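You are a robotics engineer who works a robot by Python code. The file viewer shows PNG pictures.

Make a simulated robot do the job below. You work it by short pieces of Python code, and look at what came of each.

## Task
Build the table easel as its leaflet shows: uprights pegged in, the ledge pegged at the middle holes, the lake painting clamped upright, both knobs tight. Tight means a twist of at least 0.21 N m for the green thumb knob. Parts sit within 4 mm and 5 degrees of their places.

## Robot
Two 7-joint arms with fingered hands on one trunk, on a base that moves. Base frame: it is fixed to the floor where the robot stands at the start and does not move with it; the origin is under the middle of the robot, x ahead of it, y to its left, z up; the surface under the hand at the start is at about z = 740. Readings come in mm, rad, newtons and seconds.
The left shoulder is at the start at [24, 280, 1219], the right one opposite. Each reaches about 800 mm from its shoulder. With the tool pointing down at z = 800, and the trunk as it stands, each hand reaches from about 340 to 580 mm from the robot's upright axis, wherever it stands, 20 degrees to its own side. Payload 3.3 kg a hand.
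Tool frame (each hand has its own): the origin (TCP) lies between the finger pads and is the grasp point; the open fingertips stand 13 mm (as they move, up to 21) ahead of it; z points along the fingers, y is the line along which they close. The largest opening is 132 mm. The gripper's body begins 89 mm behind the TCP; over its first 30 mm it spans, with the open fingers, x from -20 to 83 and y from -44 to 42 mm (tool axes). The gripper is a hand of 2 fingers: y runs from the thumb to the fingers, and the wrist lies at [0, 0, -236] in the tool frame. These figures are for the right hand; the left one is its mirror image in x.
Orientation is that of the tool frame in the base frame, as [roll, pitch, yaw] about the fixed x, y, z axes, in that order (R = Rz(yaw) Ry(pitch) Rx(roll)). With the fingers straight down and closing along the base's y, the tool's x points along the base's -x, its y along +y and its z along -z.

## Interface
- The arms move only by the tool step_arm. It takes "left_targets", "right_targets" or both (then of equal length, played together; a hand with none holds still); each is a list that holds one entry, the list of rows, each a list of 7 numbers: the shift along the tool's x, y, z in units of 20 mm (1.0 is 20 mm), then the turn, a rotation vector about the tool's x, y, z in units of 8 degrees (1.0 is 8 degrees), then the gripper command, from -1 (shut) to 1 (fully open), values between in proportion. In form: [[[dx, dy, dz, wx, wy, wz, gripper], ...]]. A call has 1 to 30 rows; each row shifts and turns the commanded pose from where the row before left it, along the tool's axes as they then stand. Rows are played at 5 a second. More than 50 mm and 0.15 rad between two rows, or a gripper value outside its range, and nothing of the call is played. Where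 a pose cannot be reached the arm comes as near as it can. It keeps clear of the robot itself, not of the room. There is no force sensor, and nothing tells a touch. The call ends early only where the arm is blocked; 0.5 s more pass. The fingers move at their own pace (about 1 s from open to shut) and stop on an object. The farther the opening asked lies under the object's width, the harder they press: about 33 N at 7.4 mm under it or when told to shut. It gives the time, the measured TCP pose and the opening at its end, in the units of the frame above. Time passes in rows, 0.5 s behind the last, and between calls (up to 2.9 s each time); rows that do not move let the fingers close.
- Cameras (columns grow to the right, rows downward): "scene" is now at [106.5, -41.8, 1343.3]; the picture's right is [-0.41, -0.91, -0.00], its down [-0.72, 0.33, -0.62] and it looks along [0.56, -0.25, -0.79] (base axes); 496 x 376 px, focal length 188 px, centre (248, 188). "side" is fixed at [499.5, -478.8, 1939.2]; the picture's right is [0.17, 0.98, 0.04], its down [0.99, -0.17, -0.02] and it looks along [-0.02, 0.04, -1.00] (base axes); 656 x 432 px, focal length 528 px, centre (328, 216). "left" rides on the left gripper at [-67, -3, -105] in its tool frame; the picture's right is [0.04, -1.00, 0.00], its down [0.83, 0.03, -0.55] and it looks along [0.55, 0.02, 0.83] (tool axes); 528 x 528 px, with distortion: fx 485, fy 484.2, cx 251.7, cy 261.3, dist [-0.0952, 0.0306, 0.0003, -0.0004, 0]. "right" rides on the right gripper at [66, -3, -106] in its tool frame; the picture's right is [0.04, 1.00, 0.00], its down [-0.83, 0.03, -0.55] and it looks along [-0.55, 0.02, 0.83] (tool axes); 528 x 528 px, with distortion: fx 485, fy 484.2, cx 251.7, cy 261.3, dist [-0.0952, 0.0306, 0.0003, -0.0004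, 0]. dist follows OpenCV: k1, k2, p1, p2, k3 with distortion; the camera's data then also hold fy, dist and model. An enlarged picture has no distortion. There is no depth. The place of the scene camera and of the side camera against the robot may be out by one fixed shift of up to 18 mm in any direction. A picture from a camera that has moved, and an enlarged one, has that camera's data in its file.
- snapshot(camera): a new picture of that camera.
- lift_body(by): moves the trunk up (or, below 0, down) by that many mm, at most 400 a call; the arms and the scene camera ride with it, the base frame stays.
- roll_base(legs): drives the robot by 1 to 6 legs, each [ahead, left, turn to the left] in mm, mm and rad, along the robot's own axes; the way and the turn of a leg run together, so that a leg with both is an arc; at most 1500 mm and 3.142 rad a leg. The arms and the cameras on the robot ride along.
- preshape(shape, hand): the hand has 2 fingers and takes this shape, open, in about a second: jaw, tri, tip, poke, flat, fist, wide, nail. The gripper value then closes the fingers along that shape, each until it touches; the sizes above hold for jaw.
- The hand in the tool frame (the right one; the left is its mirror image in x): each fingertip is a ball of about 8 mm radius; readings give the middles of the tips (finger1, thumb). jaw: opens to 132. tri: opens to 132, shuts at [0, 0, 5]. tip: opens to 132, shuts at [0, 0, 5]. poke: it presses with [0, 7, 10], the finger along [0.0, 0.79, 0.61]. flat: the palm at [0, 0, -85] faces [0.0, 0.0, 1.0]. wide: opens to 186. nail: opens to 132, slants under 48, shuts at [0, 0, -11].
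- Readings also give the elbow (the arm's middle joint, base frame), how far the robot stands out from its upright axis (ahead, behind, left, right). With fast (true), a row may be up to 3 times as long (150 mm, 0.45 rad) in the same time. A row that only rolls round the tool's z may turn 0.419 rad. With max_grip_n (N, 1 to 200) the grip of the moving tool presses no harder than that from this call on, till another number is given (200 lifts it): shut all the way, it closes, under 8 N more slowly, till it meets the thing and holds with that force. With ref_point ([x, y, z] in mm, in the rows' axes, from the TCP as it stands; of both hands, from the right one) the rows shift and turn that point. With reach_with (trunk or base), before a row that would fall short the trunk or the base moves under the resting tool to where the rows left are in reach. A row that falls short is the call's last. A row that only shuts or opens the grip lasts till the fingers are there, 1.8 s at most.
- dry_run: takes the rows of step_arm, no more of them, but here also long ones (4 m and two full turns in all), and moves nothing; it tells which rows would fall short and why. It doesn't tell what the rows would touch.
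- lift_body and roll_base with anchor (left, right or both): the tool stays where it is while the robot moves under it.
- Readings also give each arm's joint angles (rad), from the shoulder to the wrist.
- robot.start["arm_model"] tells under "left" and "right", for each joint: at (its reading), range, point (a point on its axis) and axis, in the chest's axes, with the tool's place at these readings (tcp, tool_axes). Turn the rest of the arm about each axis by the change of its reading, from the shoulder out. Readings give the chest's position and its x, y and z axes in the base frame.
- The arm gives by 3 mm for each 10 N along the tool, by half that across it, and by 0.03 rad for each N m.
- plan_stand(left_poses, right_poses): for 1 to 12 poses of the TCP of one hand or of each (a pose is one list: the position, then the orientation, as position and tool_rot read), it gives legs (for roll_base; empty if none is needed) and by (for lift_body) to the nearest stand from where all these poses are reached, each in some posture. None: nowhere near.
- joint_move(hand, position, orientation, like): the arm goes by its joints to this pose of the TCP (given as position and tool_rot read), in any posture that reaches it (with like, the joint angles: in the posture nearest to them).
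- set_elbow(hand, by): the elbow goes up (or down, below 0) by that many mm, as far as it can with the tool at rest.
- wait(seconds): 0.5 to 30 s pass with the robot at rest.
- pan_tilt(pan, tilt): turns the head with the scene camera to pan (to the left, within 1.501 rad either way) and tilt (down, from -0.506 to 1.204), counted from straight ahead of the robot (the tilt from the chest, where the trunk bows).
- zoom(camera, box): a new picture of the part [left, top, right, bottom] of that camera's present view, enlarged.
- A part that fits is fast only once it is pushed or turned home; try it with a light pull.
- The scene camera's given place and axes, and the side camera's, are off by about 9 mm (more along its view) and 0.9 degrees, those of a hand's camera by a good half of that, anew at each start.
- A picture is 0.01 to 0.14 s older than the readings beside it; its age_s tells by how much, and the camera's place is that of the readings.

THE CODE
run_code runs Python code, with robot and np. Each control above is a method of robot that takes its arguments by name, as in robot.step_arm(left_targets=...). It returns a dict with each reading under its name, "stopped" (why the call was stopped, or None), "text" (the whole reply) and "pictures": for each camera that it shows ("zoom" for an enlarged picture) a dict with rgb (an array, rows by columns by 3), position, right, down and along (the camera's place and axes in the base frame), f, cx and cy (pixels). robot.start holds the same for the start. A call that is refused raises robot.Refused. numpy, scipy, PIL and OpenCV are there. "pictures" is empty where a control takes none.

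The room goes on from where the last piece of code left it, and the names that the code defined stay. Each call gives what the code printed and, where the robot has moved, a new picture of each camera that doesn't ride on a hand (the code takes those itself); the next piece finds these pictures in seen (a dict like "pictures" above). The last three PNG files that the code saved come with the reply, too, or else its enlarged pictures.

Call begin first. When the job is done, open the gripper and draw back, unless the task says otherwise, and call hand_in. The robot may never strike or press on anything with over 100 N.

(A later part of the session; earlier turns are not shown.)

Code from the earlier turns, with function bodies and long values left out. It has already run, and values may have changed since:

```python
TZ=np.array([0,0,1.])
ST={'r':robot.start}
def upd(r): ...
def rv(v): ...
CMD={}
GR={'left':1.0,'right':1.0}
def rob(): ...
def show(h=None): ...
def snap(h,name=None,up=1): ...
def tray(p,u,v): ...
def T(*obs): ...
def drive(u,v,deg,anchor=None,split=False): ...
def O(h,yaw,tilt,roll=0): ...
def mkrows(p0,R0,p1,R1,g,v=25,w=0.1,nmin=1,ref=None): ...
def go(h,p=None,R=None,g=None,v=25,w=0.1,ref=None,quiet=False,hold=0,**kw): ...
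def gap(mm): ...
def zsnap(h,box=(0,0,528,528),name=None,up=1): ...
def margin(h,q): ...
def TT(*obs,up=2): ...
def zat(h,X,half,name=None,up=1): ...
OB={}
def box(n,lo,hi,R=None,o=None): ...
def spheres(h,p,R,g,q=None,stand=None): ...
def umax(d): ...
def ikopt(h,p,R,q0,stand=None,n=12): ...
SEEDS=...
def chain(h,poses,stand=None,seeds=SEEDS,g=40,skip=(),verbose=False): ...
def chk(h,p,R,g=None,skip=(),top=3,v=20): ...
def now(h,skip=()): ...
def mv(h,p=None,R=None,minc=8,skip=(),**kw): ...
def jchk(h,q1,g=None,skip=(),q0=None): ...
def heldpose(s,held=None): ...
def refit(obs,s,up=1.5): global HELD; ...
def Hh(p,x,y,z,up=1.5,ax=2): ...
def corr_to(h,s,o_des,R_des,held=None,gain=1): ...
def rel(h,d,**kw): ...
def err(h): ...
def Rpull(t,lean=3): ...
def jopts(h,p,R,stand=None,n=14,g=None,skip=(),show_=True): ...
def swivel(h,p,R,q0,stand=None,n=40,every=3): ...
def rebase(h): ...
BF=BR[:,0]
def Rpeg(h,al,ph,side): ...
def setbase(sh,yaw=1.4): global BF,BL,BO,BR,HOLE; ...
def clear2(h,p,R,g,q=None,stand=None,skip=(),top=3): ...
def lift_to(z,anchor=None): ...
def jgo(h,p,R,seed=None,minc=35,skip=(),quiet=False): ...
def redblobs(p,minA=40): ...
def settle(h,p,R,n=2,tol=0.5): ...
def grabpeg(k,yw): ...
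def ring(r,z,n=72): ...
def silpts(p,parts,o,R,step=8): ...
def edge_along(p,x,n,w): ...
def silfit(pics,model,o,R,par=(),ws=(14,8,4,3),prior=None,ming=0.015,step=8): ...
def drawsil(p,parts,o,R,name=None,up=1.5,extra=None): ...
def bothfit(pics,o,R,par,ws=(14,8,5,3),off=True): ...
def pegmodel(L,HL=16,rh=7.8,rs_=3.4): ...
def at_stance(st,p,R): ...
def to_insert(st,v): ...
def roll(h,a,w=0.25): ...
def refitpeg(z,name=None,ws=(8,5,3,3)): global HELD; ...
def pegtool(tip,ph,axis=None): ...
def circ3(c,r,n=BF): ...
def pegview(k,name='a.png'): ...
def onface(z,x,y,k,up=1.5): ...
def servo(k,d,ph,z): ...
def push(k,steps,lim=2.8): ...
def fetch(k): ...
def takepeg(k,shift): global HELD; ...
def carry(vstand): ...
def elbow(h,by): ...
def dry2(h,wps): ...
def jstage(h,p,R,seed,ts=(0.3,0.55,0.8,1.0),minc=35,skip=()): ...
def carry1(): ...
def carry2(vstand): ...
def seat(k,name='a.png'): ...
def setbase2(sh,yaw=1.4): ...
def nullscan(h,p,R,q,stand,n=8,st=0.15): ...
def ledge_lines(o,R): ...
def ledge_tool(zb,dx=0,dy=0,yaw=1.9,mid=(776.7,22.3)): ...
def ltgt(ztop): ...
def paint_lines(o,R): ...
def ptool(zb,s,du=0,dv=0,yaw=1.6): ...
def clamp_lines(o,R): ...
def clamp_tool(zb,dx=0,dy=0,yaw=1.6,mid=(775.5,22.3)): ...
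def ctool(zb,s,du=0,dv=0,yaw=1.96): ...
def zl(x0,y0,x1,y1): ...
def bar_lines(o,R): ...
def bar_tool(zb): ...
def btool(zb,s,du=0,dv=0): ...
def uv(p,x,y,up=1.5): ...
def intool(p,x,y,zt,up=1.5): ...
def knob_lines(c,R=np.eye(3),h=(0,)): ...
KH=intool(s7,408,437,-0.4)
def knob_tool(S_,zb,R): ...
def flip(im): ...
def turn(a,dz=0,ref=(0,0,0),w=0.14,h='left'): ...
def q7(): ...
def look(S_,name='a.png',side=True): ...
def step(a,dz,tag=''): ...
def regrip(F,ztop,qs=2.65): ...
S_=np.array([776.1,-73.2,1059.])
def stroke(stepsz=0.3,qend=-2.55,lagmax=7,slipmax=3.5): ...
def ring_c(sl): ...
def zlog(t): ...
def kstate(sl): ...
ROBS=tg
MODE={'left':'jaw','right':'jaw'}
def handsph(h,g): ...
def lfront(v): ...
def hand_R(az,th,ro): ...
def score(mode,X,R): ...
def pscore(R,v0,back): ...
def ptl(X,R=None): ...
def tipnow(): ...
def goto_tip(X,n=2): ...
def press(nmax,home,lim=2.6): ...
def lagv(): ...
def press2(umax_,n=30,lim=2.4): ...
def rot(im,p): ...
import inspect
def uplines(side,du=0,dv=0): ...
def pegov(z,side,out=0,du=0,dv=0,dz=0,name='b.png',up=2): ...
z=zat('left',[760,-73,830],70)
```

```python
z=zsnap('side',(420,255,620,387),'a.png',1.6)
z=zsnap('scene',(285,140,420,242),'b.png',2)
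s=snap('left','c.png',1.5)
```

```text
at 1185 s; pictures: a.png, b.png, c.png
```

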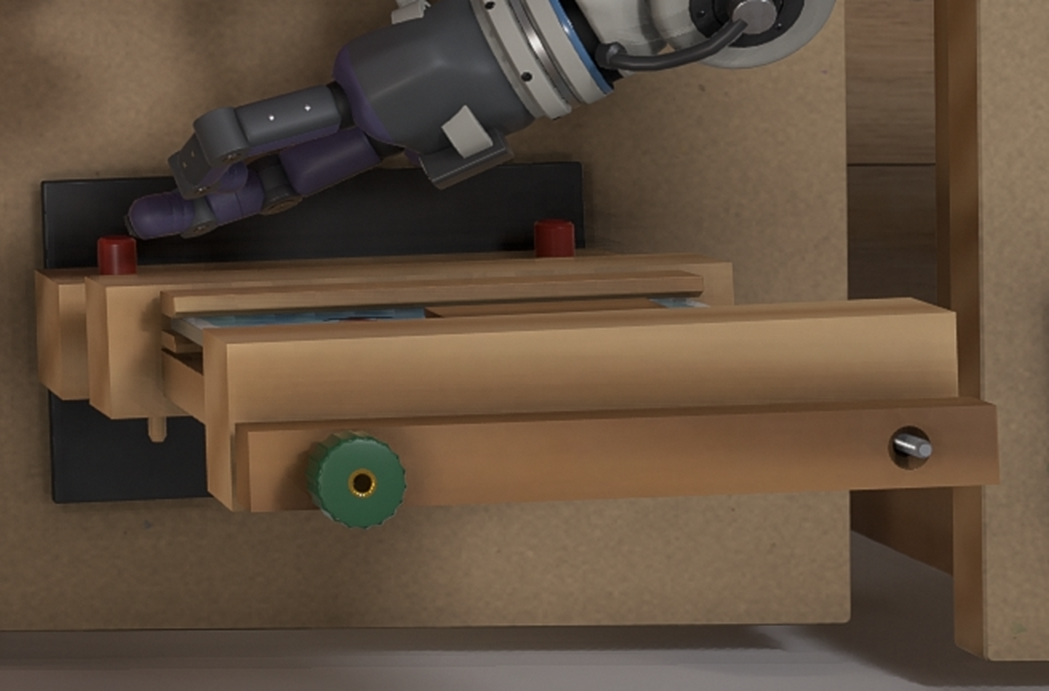

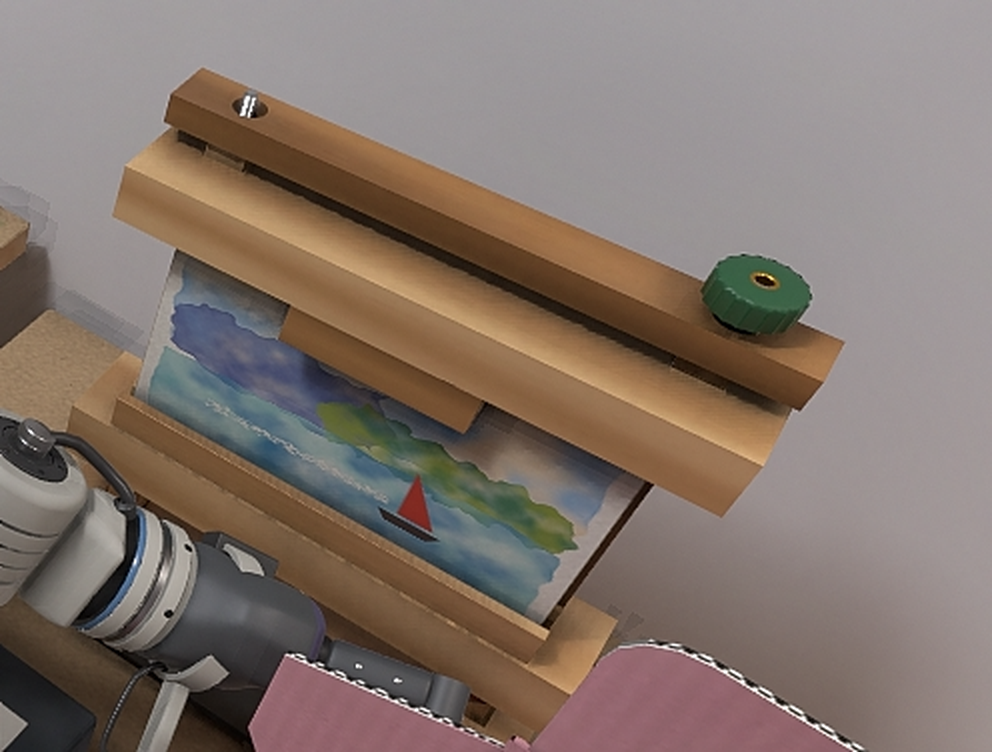

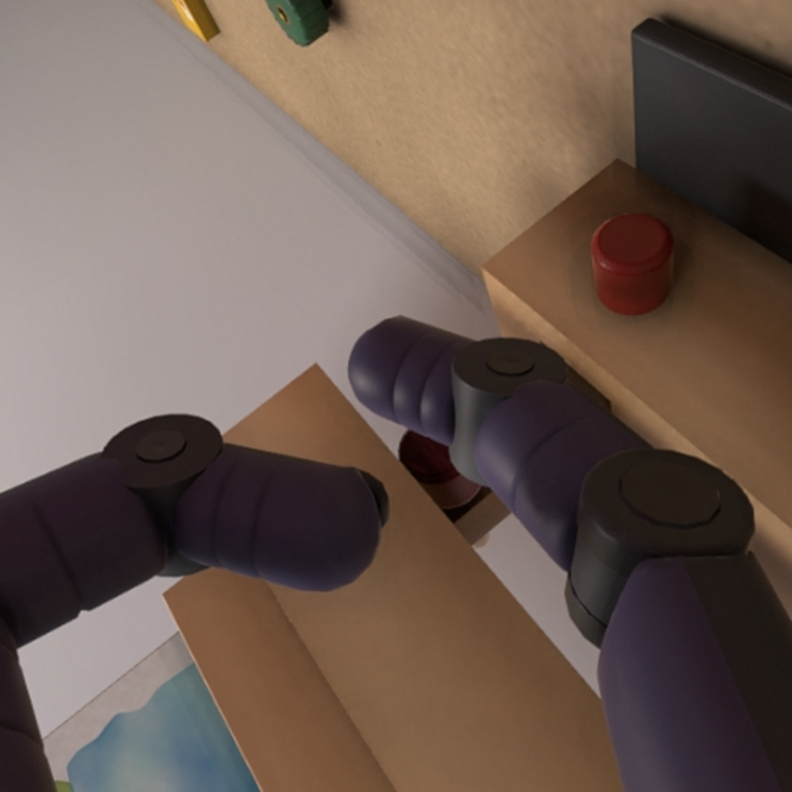

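```python
mv('left',*ptl([712,-50,830]),v=10)
mv('left',*ptl([706,60,835]),v=20)
mv('left',*ptl([694,130,840]),v=20)
mv('left',*ptl([680,130,900]),v=20)
s=snap('left','c.png',1.5)
print(ROBS,KH,S_,globals().get('SL'))
```

```text
left [711.34 -48.89 831.4 ] z [0.46, -0.79, -0.41] y [-0.25, -0.56, 0.79] gap 0.2  err [ 1.79 -2.84 -0.95] rot(mrad) [3.3  2.42 0.7 ] 
   q [0.83, 1.12, -2.04, 1.59, 0.71, 0.04, 0.68] elb [ 538.36  271.18 1142.2 ]
robot [ 173.74 -133.13  -28.95] chest z 1252.9 t 1185.8 stopped None
   path [(19, 'gift', 'camera'), (21, 'ledge', 'tip'), (21, 'lid', 'palm')] now [(20, 'gift', 'camera'), (23, 'ledge', 'tip'), (24, 'lid', 'palm')]
left [704.02  62.48 835.1 ] z [0.45, -0.79, -0.41] y [-0.26, -0.56, 0.79] gap 0.2  err [ 0.47 -1.46 -2.25] rot(mrad) [ 1.31  2.86 -1.21] 
   q [0.74, 1.29, -2.12, 1.47, 0.89, 0.29, 0.79] elb [ 512.42  309.83 1162.2 ]
robot [ 173.74 -133.13  -28.95] chest z 1251.0 t 1187.5 stopped None
   path [(12, 'card', 'camera'), (14, 'gift', 'camera'), (25, 'ledge', 'tip')] now [(14, 'card', 'camera'), (16, 'gift', 'camera'), (26, 'ledge', 'finger')]
left [692.89 133.52 841.7 ] z [0.45, -0.79, -0.41] y [-0.26, -0.56, 0.79] gap 0.2  err [ 1.34 -0.42 -0.65] rot(mrad) [ 1.31  2.86 -2.21] 
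   q [0.56, 1.33, -2.09, 1.28, 1.1, 0.42, 0.94] elb [ 499.02  324.57 1165.3 ]
robot [ 173.74 -133.13  -28.95] chest z 1251.0 t 1188.7 stopped None
   path [(18, 'card', 'camera'), (19, 'gift', 'camera'), (28, 'ledge', 'finger')] now [(34, 'ledge', 'finger'), (40, 'table2', 'palm'), (41, 'gift', 'camera')]
left [678.56 133.08 902.7 ] z [0.45, -0.79, -0.41] y [-0.26, -0.56, 0.79] gap 0.2  err [ 1.01 -0.86  0.35] rot(mrad) [ 3.87  3.63 -1.84] 
   q [0.71, 1.6, -2.06, 1.65, 0.85, 0.46, 0.75] elb [ 468.52  354.93 1232.8 ]
robot [ 173.74 -133.13  -28.95] chest z 1251.0 t 1189.8 stopped None
   path [(39, 'ledge', 'finger'), (42, 'ledger', 'tip'), (49, 'gift', 'finger')] now [(51, 'ledger', 'tip'), (53, 'ledge', 'finger'), (60, 'painting', 'tip')]
([510, -400, 1115], array([[-0.48, -0.77,  0.43],
       [-0.57,  0.64,  0.51],
       [-0.67, -0.  , -0.74]])) [ 0.43  0.67 -0.4 ] [ 776.1  -73.2 1059. ] [ 769.3  117.  1059. ]
at 1190 s; pictures: scene, side, c.png
```

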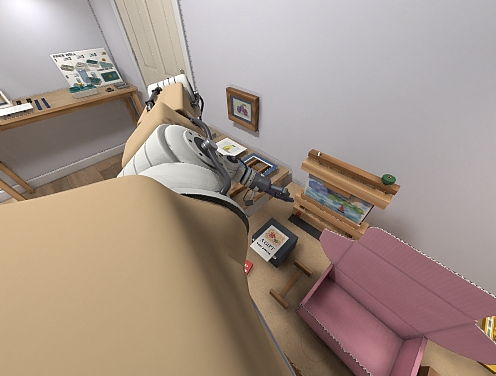

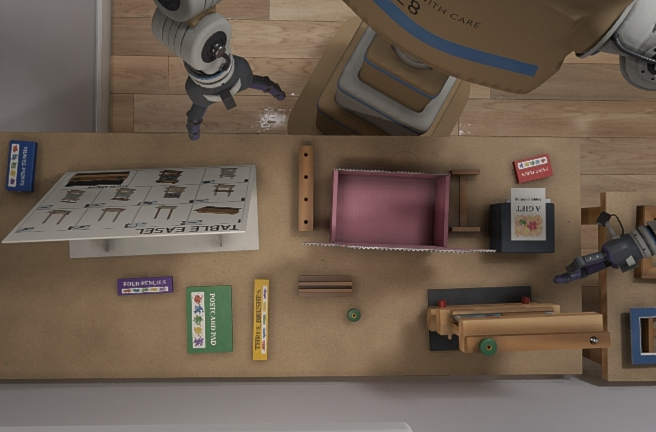

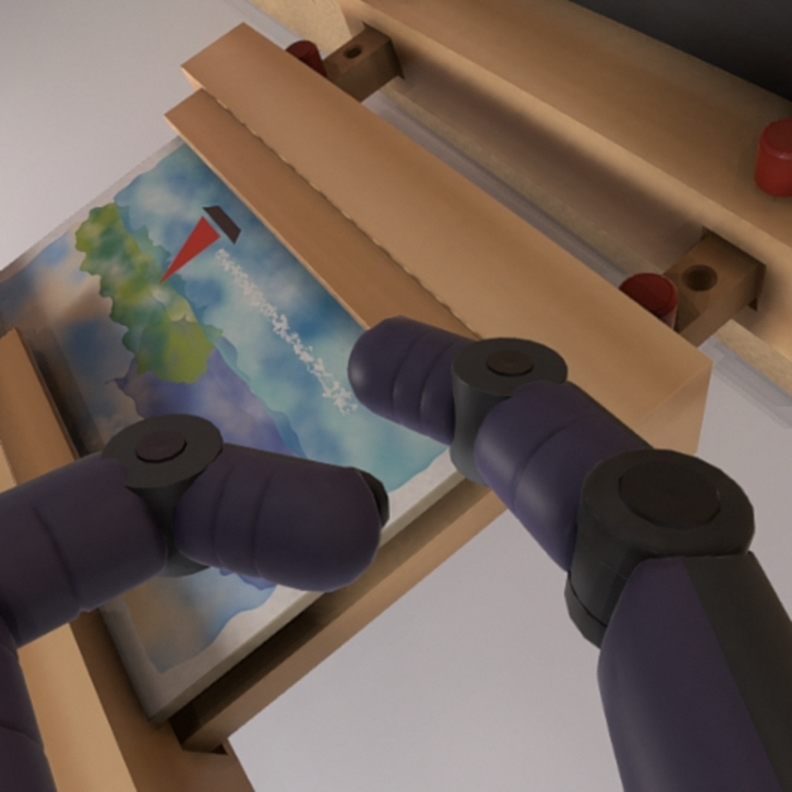

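```python
mv('left',*ptl([640,170,980]),v=25)
upd(robot.preshape(shape='jaw',hand='left'));MODE['left']='jaw';GR['left']=1.0
print(ST['r']['left_finger_gap'],now('left'))
go('left',g=gap(42),hold=3,max_grip_n=15)
lift_to(1470);rebase('left');rebase('right');show('left');show('right');print(now('left'),now('right'))
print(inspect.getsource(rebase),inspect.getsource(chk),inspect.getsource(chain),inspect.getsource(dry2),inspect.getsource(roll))
```

```text
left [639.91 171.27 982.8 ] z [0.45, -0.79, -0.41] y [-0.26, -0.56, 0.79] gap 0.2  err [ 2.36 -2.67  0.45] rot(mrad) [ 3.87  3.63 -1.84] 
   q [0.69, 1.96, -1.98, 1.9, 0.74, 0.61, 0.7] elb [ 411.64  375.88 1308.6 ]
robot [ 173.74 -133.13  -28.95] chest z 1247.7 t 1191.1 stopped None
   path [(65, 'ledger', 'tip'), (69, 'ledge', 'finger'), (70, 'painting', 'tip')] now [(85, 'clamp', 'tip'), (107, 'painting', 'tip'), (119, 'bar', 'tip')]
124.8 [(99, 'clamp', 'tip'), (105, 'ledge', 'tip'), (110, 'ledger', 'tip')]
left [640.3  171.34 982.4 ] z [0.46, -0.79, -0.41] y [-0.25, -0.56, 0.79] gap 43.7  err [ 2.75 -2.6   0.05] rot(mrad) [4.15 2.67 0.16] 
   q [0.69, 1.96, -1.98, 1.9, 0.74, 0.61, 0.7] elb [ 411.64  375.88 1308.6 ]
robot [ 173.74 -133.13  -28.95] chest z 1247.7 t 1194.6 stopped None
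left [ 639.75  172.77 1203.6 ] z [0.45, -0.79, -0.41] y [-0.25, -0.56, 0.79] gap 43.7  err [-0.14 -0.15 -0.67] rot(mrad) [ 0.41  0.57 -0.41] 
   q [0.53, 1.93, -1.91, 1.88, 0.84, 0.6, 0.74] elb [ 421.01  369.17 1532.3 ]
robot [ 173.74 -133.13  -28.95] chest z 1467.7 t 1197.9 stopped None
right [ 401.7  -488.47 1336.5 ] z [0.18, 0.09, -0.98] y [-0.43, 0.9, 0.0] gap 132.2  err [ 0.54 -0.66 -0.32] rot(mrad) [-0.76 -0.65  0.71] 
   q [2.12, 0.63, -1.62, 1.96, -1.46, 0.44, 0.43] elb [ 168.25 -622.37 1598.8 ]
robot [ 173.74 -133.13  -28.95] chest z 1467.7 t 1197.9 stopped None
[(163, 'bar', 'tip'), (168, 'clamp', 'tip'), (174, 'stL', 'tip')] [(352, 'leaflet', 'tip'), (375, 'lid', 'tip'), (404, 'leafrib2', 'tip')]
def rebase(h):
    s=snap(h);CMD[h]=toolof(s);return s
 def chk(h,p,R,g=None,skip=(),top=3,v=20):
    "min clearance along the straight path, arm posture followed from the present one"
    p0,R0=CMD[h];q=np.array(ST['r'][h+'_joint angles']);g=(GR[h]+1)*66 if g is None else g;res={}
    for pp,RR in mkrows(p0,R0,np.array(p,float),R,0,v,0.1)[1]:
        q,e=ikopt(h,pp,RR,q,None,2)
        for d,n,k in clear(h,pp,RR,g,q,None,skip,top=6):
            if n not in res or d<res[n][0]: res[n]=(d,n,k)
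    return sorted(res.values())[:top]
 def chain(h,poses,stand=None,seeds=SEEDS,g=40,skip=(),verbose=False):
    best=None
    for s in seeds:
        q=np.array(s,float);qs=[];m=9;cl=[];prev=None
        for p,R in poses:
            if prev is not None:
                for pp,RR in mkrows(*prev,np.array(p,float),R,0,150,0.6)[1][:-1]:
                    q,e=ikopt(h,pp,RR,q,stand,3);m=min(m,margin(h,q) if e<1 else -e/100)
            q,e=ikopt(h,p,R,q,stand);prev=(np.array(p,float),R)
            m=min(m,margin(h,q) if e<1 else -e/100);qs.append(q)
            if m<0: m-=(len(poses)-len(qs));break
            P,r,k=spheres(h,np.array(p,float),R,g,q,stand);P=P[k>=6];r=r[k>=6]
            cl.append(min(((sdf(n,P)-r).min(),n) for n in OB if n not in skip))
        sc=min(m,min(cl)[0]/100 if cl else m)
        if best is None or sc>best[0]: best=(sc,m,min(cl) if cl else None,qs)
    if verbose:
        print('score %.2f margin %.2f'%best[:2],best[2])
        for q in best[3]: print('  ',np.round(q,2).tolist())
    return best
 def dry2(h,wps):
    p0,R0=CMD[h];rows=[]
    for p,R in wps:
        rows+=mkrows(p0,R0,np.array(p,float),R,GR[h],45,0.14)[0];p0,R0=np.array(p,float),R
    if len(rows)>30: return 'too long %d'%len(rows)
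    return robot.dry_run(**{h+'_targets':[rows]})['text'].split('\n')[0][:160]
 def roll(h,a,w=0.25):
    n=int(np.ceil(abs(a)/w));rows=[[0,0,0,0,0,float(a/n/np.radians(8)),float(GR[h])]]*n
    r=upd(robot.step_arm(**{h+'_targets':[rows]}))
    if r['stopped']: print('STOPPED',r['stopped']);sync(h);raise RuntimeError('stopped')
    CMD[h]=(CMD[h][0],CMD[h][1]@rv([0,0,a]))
at 1198 s; pictures: scene, side
```

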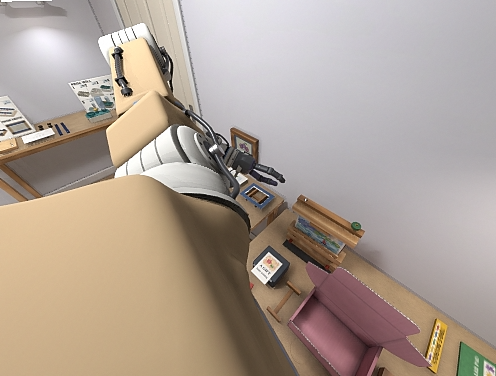

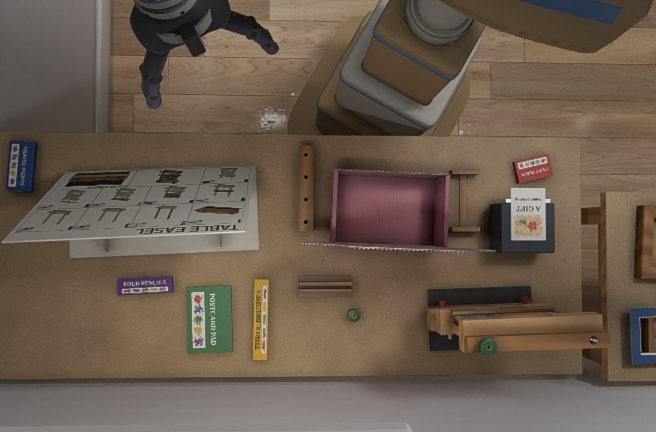

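```python
for yaw in (-90,-45,0,45):
    R=O('left',yaw,0);print(yaw,dry2('left',[([690,60,1160],R)]), np.round(ikopt('left',np.array([690,60,1160.]),R,np.array(ST['r']['left_joint angles']))[0],2))
print(umax(-29),umax(-42),umax(-55))
```

```text
-90 every row is in reach [-0.96  2.28  0.57  1.84 -0.99  0.24  2.92]
-45 left hand would fall short: row 13, 14, 15, 16, 17, 18 (row 13: joint 5, 7 at its end (1 is at the shoulder); short by 8.0 mm and 0.14 rad; another posture of t [ 1.69  0.9  -1.9   1.14 -1.44  0.31  2.97]
0 left hand would fall short: row 10, 11, 12, 13, 14, 15, 16, 17, 18, 19, 20, 21, 22, 23 (row 10: joint 4 at its end (1 is at the shoulder); short by 6.0 mm and 0 [ 2.94  2.54 -2.54  1.79 -1.44 -0.72  2.97]
45 every row is in reach [-0.89  2.35  0.43  1.85 -0.87  0.28 -0.96]
181.4627739875694 175.64970249801223 177.79986712959584
at 1198 s; pictures: scene, side
```

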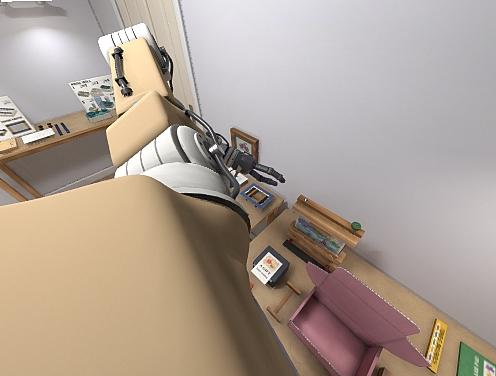

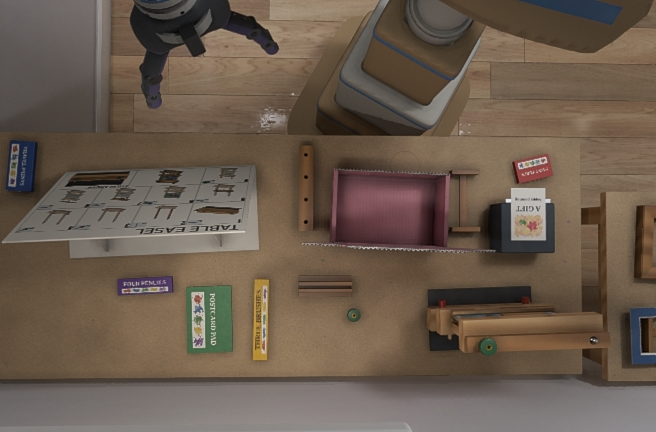

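```python
z0=CMD['left'][1][:,2];ax=np.cross(z0,-TZ);Rv=rv(ax/np.linalg.norm(ax)*np.arccos(-z0[2]))@CMD['left'][1]
print(np.round(Rv,2),np.round(O('left',0,0),2))
q0=np.array(ST['r']['left_joint angles'])
for P in ([720,60,1150],[740,0,1150],[720,150,1150],[760,100,1150]):
  for ro in (0,-0.8,0.8):
    R=Rv@rv([0,0,ro]);q=q0
    for pp,RR in mkrows(*CMD['left'],np.array(P,float),R,0,20,0.1)[1]: q,e=ikopt('left',pp,RR,q,None,2)
    print(P,ro,dry2('left',[(P,R)])[:60],np.round(q,2),round(e,1),round(margin('left',q),2))
print(SEEDS)
print([ (j['range']) for j in robot.start['arm_model']['left']['joints']] if 'joints' in robot.start['arm_model']['left'] else robot.start['arm_model']['left'])
```

```text
[[ 1.  0. -0.]
 [ 0. -1.  0.]
 [ 0. -0. -1.]] [[-1.  0.  0.]
 [ 0.  1.  0.]
 [ 0.  0. -1.]]
[720, 60, 1150] 0 every row is in reach [ 1.92  0.93 -2.21  1.62 -1.22  0.19  1.17] 0.0 0.25
[720, 60, 1150] -0.8 every row is in reach [ 1.96  0.92 -2.27  1.63 -1.18  0.21  1.98] 0.0 0.29
[720, 60, 1150] 0.8 every row is in reach [ 1.89  0.94 -2.15  1.61 -1.25  0.17  0.35] 0.0 0.22
[740, 0, 1150] 0 every row is in reach [ 1.89  0.7  -2.25  1.44 -1.14  0.3   1.23] 0.1 0.31
[740, 0, 1150] -0.8 every row is in reach [ 1.85  0.72 -2.16  1.43 -1.2   0.26  2.  ] 0.1 0.27
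[740, 0, 1150] 0.8 every row is in reach [ 1.88  0.71 -2.22  1.44 -1.16  0.29  0.42] 0.0 0.31
[720, 150, 1150] 0 every row is in reach [-0.8   2.23  0.18  1.7  -0.8   0.35  1.11] 0.1 0.34
[720, 150, 1150] -0.8 every row is in reach [-0.81  2.21  0.21  1.69 -0.83  0.34  1.9 ] 0.1 0.34
[720, 150, 1150] 0.8 every row is in reach [-0.81  2.22  0.2   1.69 -0.81  0.34  0.31] 0.0 0.34
[760, 100, 1150] 0 every row is in reach [-0.99  2.4   0.3   1.49 -0.75  0.47  1.18] 0.1 0.16
[760, 100, 1150] -0.8 every row is in reach [-1.01  2.38  0.35  1.48 -0.8   0.46  1.95] 0.1 0.15
[760, 100, 1150] 0.8 every row is in reach [-0.99  2.4   0.3   1.49 -0.75  0.48  0.38] 0.0 0.16
[[1.8, 0.5, -1.8, 1.5, -1.0, 0, 0], [1.8, 0.5, -1.8, 1.5, -1.0, 0, -2], [1.8, 0.5, -1.8, 1.5, -1.0, 0, 2], [0.6, 0.3, -0.3, 1.2, 0, -1, -2], [0.6, 0.3, -0.3, 1.2, 0, -1, 0], [0.6, 0.3, -0.3, 1.2, 0, -1, 2], [0.5, 1.5, -1, 1.2, -0.5, -0.5, 0]]
{'at': [2.16211, -0.18134, -1.53851, 1.61007, -1.46102, 0.55467, -1.30882], 'range': [[-1.15192, 2.96706], [-0.40143, 2.56563], [-2.56563, 2.56563], [0.03491, 2.51327], [-1.46608, 1.46608], [-2.00713, 2.00713], [-3.00197, 3.00197]], 'point': [[16.2, 216.6, 0.5], [16.2, 282.7, 0.3], [87.4, 267.0, 48.5], [248.7, 202.7, 158.8], [232.1, 3.3, 155.8], [269.6, -6.6, 96.6], [271.0, -6.8, 41.6]], 'axis': [[0.0, -1.0, 0.002], [-0.5601, 0.0017, 0.8284], [-0.8148, 0.1792, -0.5513], [0.555, -0.0335, -0.8312], [-0.8076, 0.2178, -0.548], [0.2589, 0.9659, 0.0022], [-0.0251, 0.0044, 0.9997]], 'slides': [False, False, False, False, False, False, False], 'tcp': [275.6, -7.6, -139.7], 'tool_axes': [[-0.9997, -0.0001, -0.0251], [0.0, 1.0, -0.0044], [0.0251, -0.0044, -0.9997]]}
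at 1198 s; pictures: scene, side
```

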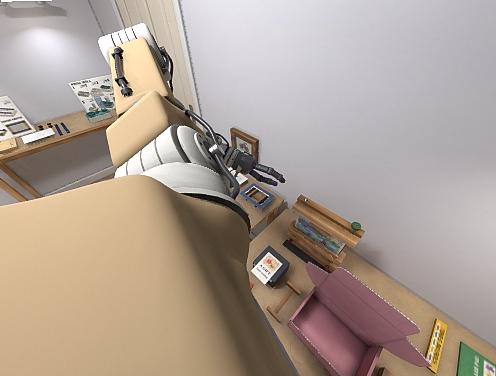

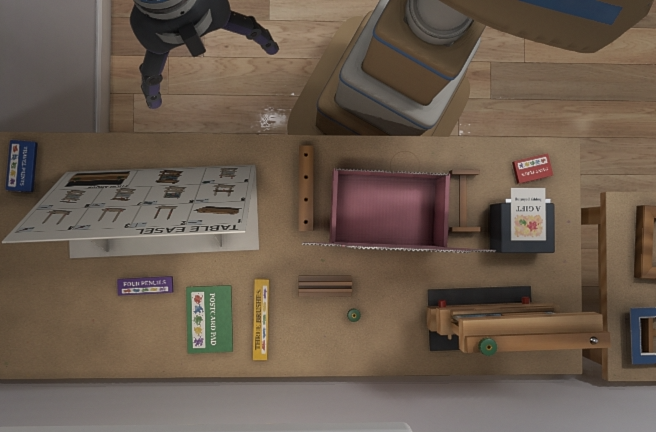

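```python
mv('left',[730,40,1165],O('left',180,0))
drive(172,-205,-42);drive(176,-278,-55)
rebase('left');rebase('right');show('left');show('right');print(now('left'),now('right'))
```

```text
left [ 729.95   38.03 1167.2 ] z [-0.0, -0.0, -1.0] y [0.0, -1.0, 0.0] gap 43.6  err [-0.05 -1.97  2.2 ] rot(mrad) [-2.59  2.    0.68] 
   q [-0.94, 2.45, 0.4, 1.67, -0.8, 0.4, 1.36] elb [ 590.18  160.68 1586.3 ]
robot [ 173.74 -133.13  -28.95] chest z 1470.4 t 1200.8 stopped None
   path [(106, 'bar', 'tip'), (109, 'stL', 'tip'), (111, 'knobR', 'tip')] now [(108, 'bar', 'tip'), (111, 'knobR', 'tip'), (111, 'stL', 'tip')]
STOPPED stopped in leg 1: the robot was blocked (the scanner: something stands in an arm's way); the commanded pose is now the measured one
left [ 757.38 -344.26 1166.6 ] z [0.0, -0.0, -1.0] y [-0.41, -0.91, 0.0] gap 43.6  err [0.11 0.46 0.25] rot(mrad) [-0.03  0.   -0.93] 
   q [-0.94, 2.45, 0.4, 1.67, -0.8, 0.4, 1.36] elb [ 677.27 -176.23 1587.8 ]
robot [ 176.5  -271.06  -53.48] chest z 1469.2 t 1207.2 stopped stopped in leg 1: the robot was blocked (the scanner: something stands in an arm's way); the commanded pose is now the measured one
right [ 240.06 -689.85 1337.2 ] z [0.2, 0.01, -0.98] y [-0.03, 1.0, 0.0] gap 132.2  err [ 0.34  0.26 -0.24] rot(mrad) [-0.21 -1.    1.42] 
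   q [2.12, 0.64, -1.62, 1.97, -1.46, 0.43, 0.44] elb [ -28.16 -719.74 1599.4 ]
robot [ 176.5  -271.06  -53.48] chest z 1469.2 t 1207.2 stopped stopped in leg 1: the robot was blocked (the scanner: something stands in an arm's way); the commanded pose is now the measured one
[(135, 'wall', 'wrist'), (174, 'lid', 'tip'), (233, 'bar', 'tip')] [(334, 'wallR', 'forearm'), (472, 'leaflet', 'tip'), (488, 'leafrib2', 'tip')]
at 1207 s; pictures: scene, side
```

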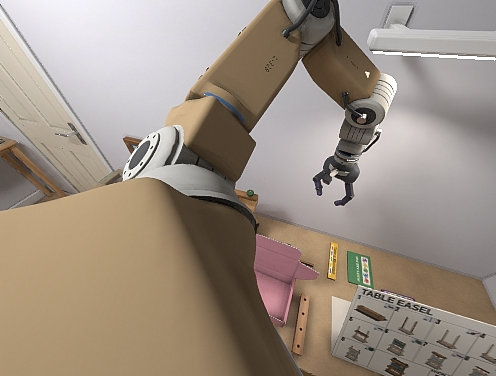

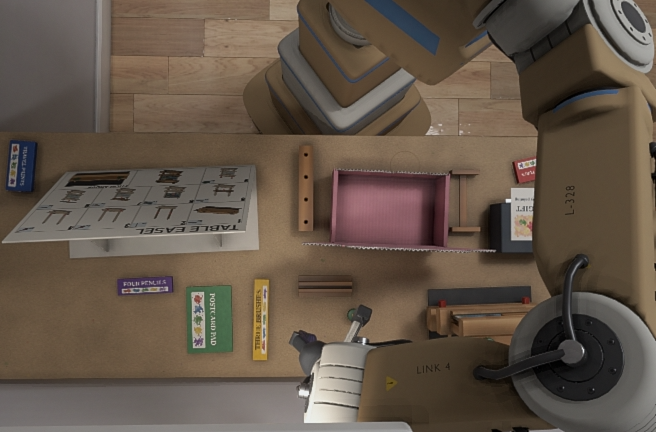

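```python
z1=zsnap('side',(290,330,445,432),'a.png',1.5)
z2=zsnap('scene',(320,0,496,133),'b.png',2)
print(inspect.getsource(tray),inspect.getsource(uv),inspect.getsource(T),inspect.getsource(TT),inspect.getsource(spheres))
P,r,k=spheres('left',*CMD['left'],42,np.array(ST['r']['left_joint angles']),None)
print(np.c_[P,r,k][k>=5])
```

```text
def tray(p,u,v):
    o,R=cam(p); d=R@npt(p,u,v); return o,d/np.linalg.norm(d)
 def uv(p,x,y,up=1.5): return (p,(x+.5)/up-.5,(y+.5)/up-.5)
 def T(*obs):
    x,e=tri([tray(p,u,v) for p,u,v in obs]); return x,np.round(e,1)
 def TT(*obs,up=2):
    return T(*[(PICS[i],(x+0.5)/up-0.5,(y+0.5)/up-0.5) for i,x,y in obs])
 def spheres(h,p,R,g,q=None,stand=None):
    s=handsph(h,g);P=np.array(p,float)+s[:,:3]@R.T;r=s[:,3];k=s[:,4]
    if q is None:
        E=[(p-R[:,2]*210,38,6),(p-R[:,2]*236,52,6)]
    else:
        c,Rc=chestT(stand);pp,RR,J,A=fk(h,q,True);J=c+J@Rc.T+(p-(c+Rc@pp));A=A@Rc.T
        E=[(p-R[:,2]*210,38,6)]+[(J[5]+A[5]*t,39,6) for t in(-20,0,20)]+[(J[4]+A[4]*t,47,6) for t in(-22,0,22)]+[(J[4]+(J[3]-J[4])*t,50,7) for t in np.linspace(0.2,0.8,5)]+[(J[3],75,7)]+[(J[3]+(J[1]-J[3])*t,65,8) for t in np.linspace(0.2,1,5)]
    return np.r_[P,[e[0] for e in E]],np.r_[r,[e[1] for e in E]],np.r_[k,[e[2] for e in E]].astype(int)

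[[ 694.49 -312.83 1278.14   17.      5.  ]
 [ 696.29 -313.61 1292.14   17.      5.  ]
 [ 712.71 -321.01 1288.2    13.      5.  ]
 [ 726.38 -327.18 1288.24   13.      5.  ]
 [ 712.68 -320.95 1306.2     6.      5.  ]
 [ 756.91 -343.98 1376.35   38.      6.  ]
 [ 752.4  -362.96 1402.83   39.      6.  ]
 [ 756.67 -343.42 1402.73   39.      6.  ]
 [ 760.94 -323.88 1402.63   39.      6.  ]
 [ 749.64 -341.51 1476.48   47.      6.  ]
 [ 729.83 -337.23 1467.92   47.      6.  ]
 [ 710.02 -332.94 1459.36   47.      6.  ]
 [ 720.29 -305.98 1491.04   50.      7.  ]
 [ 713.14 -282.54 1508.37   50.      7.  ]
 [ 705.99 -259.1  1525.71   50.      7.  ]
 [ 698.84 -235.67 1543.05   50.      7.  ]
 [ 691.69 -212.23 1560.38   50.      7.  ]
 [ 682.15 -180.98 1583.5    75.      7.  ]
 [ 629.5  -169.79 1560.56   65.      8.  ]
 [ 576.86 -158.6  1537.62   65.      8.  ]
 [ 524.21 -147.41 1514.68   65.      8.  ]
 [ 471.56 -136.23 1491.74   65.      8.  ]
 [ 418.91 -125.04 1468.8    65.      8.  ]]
at 1207 s; pictures: a.png, b.png
```

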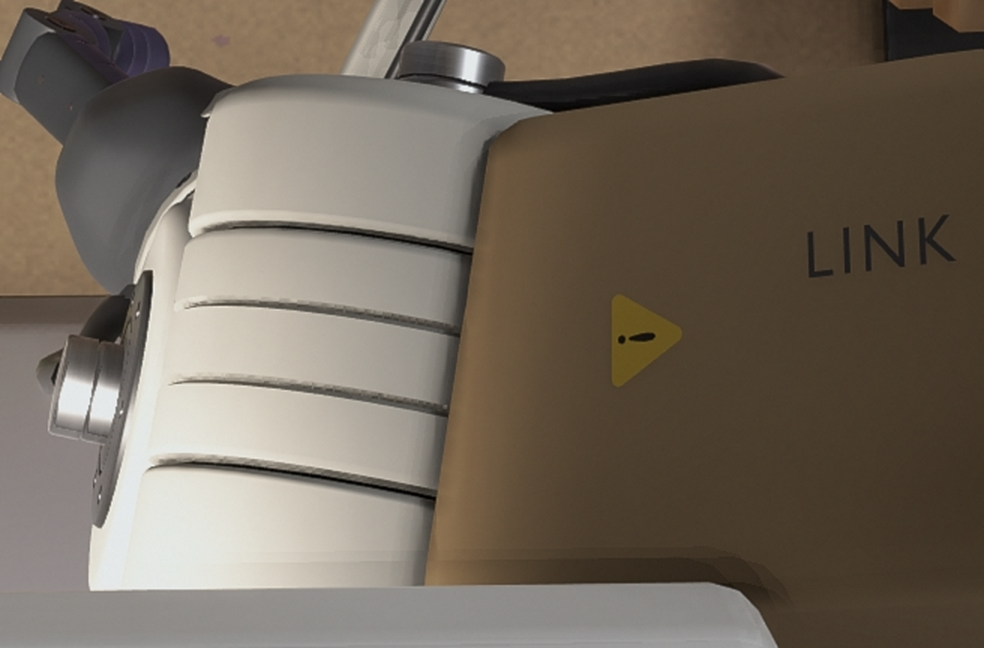

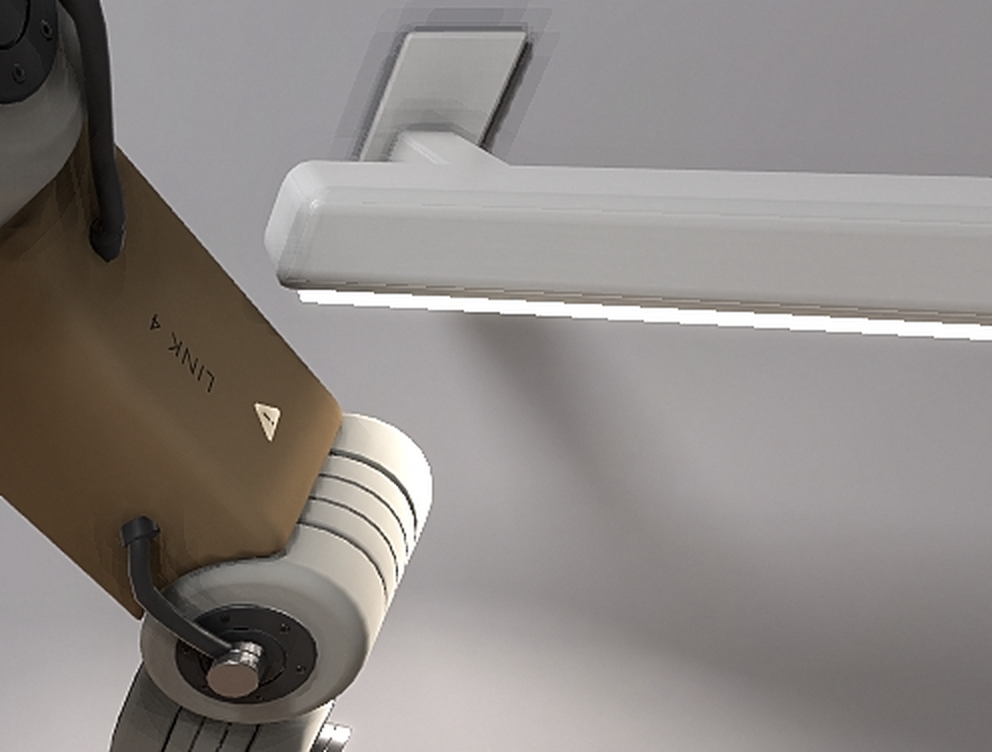

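```python
print(T(uv(z1,722,592,1.5),uv(z2,312,198,2)))
print(T(uv(z1,712,583,1.5),uv(z2,290,283,2)))
o,d=tray(*uv(z2,466,92,2));print('wall plate',o+d*(935-o[0])/d[0],o)
o,d=tray(*uv(z2,290,288,2));
for u_ in (740,750,760,770,780,790): print(u_,o+d*(u_-o[0])/d[0])
o,d=tray(*uv(z1,400,587,1.5));
for z_ in (1500,1550,1580,1600,1620): print(o+d*(z_-o[2])/d[2])
```

```text
(array([ 725.48, -303.19, 1556.61]), array([3.7, 3.7]))
(array([ 731.07, -303.66, 1536.44]), array([0.7, 0.7]))
wall plate [ 935.   -364.16 1569.16] [ 283.01 -247.83 1605.4 ]
740 [ 740.   -304.61 1534.  ]
750 [ 750.   -305.85 1532.44]
760 [ 760.   -307.09 1530.87]
770 [ 770.   -308.34 1529.31]
780 [ 780.   -309.58 1527.75]
790 [ 790.   -310.82 1526.19]
[ 744.03 -339.02 1500.  ]
[ 725.96 -343.54 1550.  ]
[ 715.12 -346.25 1580.  ]
[ 707.9  -348.05 1600.  ]
[ 700.67 -349.86 1620.  ]
at 1207 s; pictures: none, as the robot has not moved
```

```python
box('lamp',[718,-1100,1525],[830,-297,1565]);box('lamparm',[800,-392,1525],[935,-338,1625])
print(now('left'))
lift_to(1300);rebase('left');rebase('right');show('left');print(now('left'),now('right'))
z1=zsnap('side',(250,330,445,432),'a.png',1.5)
```

```text
[(-27, 'lamp', 'forearm'), (23, 'lamparm', 'wrist'), (135, 'wall', 'wrist')]
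left [ 756.12 -343.47  998.2 ] z [0.0, -0.0, -1.0] y [-0.41, -0.91, 0.0] gap 43.6  err [ 0.56 -0.    0.14] rot(mrad) [ 0.1  -0.03 -0.86] 
   q [-0.93, 2.45, 0.39, 1.68, -0.78, 0.39, 1.37] elb [ 678.17 -180.23 1421.1 ]
robot [ 176.52 -271.16  -53.48] chest z 1303.6 t 1209.9 stopped None
[(79, 'lid', 'camera'), (89, 'lamp', 'forearm'), (136, 'wall', 'wrist')] [(332, 'wallR', 'forearm'), (365, 'leafrib2', 'tip'), (375, 'leaflet', 'tip')]
at 1210 s; pictures: scene, side, a.png
```

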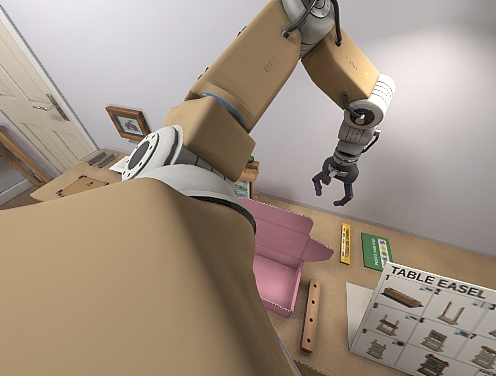

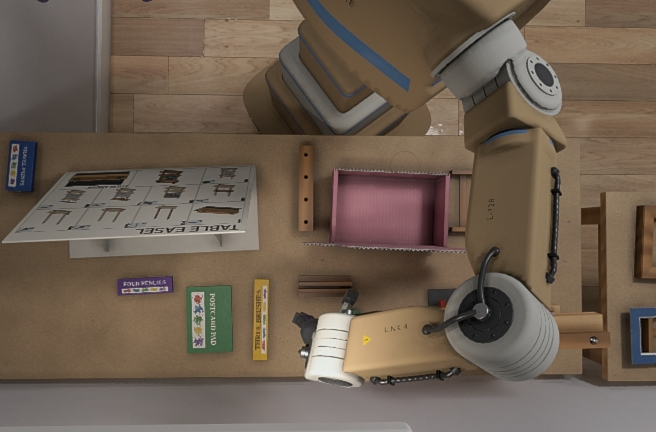

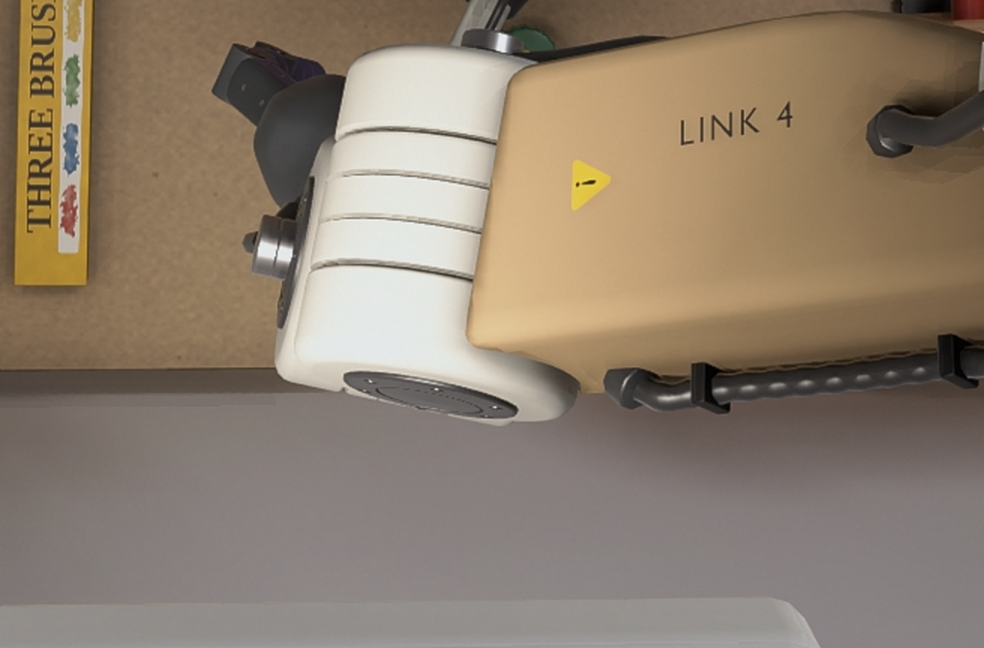

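```python
q0=np.array(ST['r']['left_joint angles'])
R=O('left',180,0)
print(dry2('left',[([775,-270,950],R),([775,-270,757],R)]))
print(chk('left',[775,-270,950],R))
b=chain('left',[([775,-270,950],R),([775,-270,757],R)],seeds=[q0],verbose=True)
b=chain('left',[([775,-270,950],R),([775,-270,757],R)],seeds=[[1.8,0.5,-1.8,1.5,-1,0,2]],verbose=True)
```

```text
left hand would fall short: row 6, 7, 8, 9 (row 6: joint 1 at its end (1 is at the shoulder); short by 14.0 mm and 0.0 rad; another posture of the arm reaches t
[(70, 'lid', 'camera'), (104, 'clamp', 'finger'), (106, 'lamp', 'forearm')]
score -1.49 margin -1.49 (np.float64(111.03286055738215), 'wall')
   [-0.97, 2.28, 0.28, 1.7, -0.72, 0.28, 1.63]
   [-1.12, 2.41, -0.14, 1.61, -0.19, 0.32, 1.75]
score 0.24 margin 0.24 (np.float64(74.10909243795192), 'lid')
   [1.8, 1.11, -2.12, 1.61, -1.22, 0.08, 1.42]
   [1.04, 0.86, -1.77, 1.03, -0.87, -0.01, 1.14]
at 1210 s; pictures: scene, side
```

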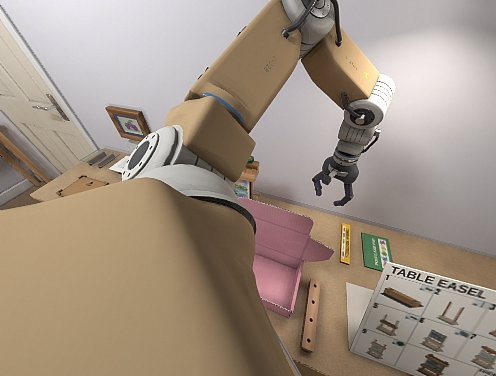

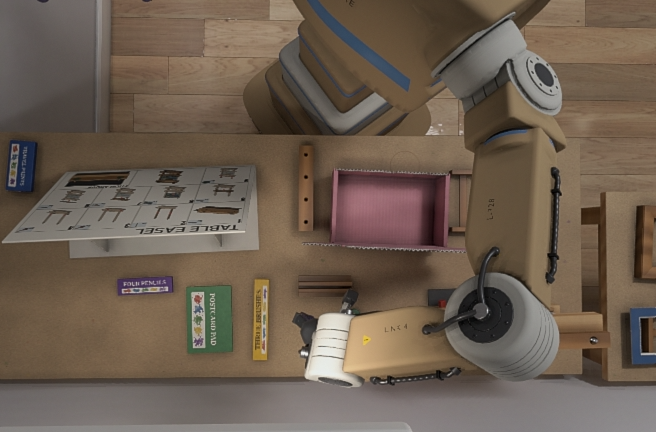

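```python
u0,v0,d0=rob()
for zc in (1050,1100,1150,1200):
    b=chain('left',[([775,-270,zc-300],R),([775,-270,757],R)],stand=(u0,v0,d0,zc),seeds=[q0]);print(zc,round(b[1],2),b[2],np.round(b[3][-1],2))
for zc in (1300,1350,1400,1470):
    b=chain('left',[([775,-200,1110],R),([770,117,1110],R),([770,117,1070],R)],stand=(u0,v0,d0,zc),seeds=[q0]);print(zc,round(b[1],2),b[2],[np.round(q,2).tolist() for q in b[3]])
    b=chain('left',[([775,-200,1110],R),([770,117,1110],R),([770,117,1070],R)],stand=(u0,v0,d0,zc),seeds=[[1.8,0.5,-1.8,1.5,-1,0,2]]);print('  other',zc,round(b[1],2),b[2],[np.round(q,2).tolist() for q in b[3]])
```

```text
1050 0.31 (np.float64(6.166670157565079), 'lid') [-0.78  2.26  0.28  1.74 -0.89  0.36  1.6 ]
1100 0.21 (np.float64(38.200114710964144), 'lid') [-0.94  2.27  0.27  1.7  -0.74  0.29  1.63]
1150 0.04 (np.float64(70.31899516554523), 'lid') [-1.11  2.33  0.23  1.64 -0.57  0.25  1.67]
1200 -0.49 (np.float64(116.50465937990282), 'wall') [-1.12  2.48 -0.07  1.63 -0.22  0.29  1.8 ]
1300 0.21 (np.float64(95.58570639922183), 'lamp') [[-0.24, 2.27, -0.03, 1.84, -1.06, 0.56, 1.43], [0.38, 2.35, -1.25, 1.54, -0.86, 0.73, 0.54], [0.41, 2.28, -1.32, 1.56, -0.78, 0.65, 0.59]]
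  other 1300 -2.43 None [[2.51, 1.11, -2.54, 1.71, -1.44, 0.35, 1.37]]
1350 0.29 (np.float64(95.32528711648007), 'lamp') [[-0.35, 2.19, -0.03, 1.87, -0.98, 0.43, 1.46], [0.39, 2.27, -1.35, 1.57, -0.73, 0.63, 0.62], [0.38, 2.19, -1.42, 1.57, -0.61, 0.57, 0.67]]
  other 1350 -2.15 None [[2.47, 1.22, -2.54, 1.75, -1.44, 0.25, 1.34]]
1400 0.39 (np.float64(95.48887080660262), 'lamp') [[-0.5, 2.12, 0.01, 1.85, -0.91, 0.31, 1.47], [0.36, 2.18, -1.44, 1.57, -0.56, 0.55, 0.69], [0.28, 2.09, -1.5, 1.55, -0.39, 0.51, 0.77]]
  other 1400 -1.55 (np.float64(95.31688332924537), 'lamp') [[2.21, 1.35, -2.29, 1.77, -1.46, 0.11, 1.32], [0.37, 2.17, -1.44, 1.57, -0.57, 0.55, 0.69]]
1470 0.35 (np.float64(96.27712623767161), 'lamp') [[-0.8, 2.09, 0.09, 1.79, -0.75, 0.2, 1.48], [0.2, 2.01, -1.53, 1.52, -0.28, 0.48, 0.82], [0.1, 1.89, -1.52, 1.45, -0.17, 0.44, 0.88]]
  other 1470 0.17 (np.float64(91.6811554586784), 'wall') [[1.73, 1.35, -2.01, 1.7, -1.29, -0.0, 1.27], [0.19, 2.01, -1.52, 1.52, -0.27, 0.48, 0.83], [0.09, 1.89, -1.52, 1.45, -0.16, 0.44, 0.88]]
at 1210 s; pictures: none, as the robot has not moved
```

```python
qq,e=ikopt('left',np.array([775,-270,950.]),R,np.array([1.8,1.11,-2.12,1.61,-1.22,0.08,1.42]));print(jchk('left',qq))
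for zc in (1120,1130,1140):
  for yw in (180,):
    RR=O('left',yw,0)
    b=chain('left',[([775,-270,zc-300],RR),([775,-270,757],RR)],stand=(u0,v0,d0,zc),seeds=[q0]);print(zc,round(b[1],2),b[2],np.round(b[3][-1],2))
print(OB['lid'],OB['knobB'],OB['pholder'],OB['pholder2'])
```

```text
([(-26, 'bar', 'palm'), (-25, 'knobR', 'palm'), (-23, 'clamp', 'finger')], array([ 738.21, -341.19,  903.26]), array([ 866.88,  -90.68, 1063.19]))
1120 0.14 (np.float64(51.08965931724299), 'lid') [-1.01  2.29  0.26  1.68 -0.68  0.27  1.65]
1130 0.1 (np.float64(56.67982122784407), 'lid') [-1.05  2.29  0.26  1.67 -0.66  0.26  1.65]
1140 0.07 (np.float64(64.0254442823339), 'lid') [-1.08  2.32  0.24  1.65 -0.6   0.26  1.66]
('l',) ('b', array([0. , 0. , 9.5]), array([15. , 15. ,  9.5]), array([[1., 0., 0.],
       [0., 1., 0.],
       [0., 0., 1.]]), array([ 775., -270.,  740.])) ('b', array([ 710. , -335.5,  743. ]), array([25. , 59.5,  3. ]), array([[1., 0., 0.],
       [0., 1., 0.],
       [0., 0., 1.]]), array([0., 0., 0.])) ('b', array([ 711.5, -335.5,  755.5]), array([12.5, 59.5, 15.5]), array([[1., 0., 0.],
       [0., 1., 0.],
       [0., 0., 1.]]), array([0., 0., 0.]))
at 1210 s; pictures: none, as the robot has not moved
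```

```python
print(ST['r']['text'][:2500])
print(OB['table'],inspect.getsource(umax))
print(robot.start['text'][:1500])
```

```text
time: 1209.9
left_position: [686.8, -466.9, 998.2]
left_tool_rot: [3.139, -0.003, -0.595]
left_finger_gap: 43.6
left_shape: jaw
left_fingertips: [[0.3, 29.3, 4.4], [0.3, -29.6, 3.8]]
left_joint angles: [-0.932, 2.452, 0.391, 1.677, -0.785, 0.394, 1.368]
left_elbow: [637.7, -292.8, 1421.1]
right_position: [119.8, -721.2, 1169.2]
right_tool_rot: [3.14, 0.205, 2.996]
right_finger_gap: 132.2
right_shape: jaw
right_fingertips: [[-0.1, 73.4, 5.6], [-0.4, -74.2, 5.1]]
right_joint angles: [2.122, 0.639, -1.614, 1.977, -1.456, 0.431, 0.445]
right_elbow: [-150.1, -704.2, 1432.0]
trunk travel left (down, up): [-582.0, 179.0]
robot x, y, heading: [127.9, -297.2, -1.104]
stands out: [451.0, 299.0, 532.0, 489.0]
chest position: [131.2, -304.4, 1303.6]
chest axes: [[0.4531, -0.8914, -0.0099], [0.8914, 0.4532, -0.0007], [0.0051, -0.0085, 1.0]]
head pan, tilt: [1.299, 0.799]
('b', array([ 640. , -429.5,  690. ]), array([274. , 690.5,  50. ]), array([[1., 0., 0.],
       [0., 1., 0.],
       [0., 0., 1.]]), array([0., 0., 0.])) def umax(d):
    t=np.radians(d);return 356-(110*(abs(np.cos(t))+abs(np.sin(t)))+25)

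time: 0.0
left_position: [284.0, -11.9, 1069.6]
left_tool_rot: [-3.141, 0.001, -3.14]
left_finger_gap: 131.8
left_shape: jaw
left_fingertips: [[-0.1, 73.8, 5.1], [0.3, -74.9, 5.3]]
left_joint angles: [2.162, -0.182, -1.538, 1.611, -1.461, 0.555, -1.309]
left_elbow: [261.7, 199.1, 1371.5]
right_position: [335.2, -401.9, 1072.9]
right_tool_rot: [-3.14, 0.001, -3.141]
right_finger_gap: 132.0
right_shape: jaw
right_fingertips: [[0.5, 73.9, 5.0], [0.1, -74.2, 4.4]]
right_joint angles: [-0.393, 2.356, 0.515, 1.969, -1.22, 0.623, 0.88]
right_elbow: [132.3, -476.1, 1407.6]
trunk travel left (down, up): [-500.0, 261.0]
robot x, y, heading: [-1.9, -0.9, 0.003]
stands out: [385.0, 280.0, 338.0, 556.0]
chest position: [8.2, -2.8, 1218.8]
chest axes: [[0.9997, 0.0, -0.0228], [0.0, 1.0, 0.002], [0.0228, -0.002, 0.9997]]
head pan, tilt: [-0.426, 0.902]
at 1210 s; pictures: none, as the robot has not moved
```

```python
mv('left',[775,-270,1010],R)
lift_to(1200);rebase('left');rebase('right');show('left');print(now('left'),now('right'))
s=snap('left','a.png',1.5)
```

```text
left [ 774.37 -268.58 1008.2 ] z [0.0, -0.0, -1.0] y [0.0, -1.0, 0.0] gap 43.6  err [-0.63  1.42 -1.8 ] rot(mrad) [-0.59 -3.    1.67] 
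   q [-0.76, 2.23, 0.3, 1.76, -0.91, 0.34, 1.6] elb [ 681.35 -107.44 1419.3 ]
robot [ 176.52 -271.16  -53.48] chest z 1302.9 t 1211.4 stopped None
   path [(80, 'lid', 'camera'), (103, 'lamp', 'forearm'), (104, 'bar', 'finger')] now [(91, 'lid', 'camera'), (102, 'bar', 'finger'), (105, 'clamp', 'finger')]
left [ 776.   -269.21  905.9 ] z [0.0, 0.0, -1.0] y [-0.0, -1.0, -0.0] gap 43.6  err [ 0.13  0.81 -0.28] rot(mrad) [ 1.36 -1.02 -0.38] 
   q [-0.73, 2.23, 0.28, 1.78, -0.91, 0.34, 1.6] elb [ 684.69 -110.92 1318.  ]
robot [ 176.52 -271.16  -53.48] chest z 1198.2 t 1213.2 stopped None
[(74, 'lid', 'camera'), (114, 'clamp', 'finger'), (115, 'wall', 'wrist')] [(312, 'leafrib2', 'tip'), (324, 'leaflet', 'tip'), (330, 'wallR', 'forearm')]
at 1213 s; pictures: scene, side, a.png
```

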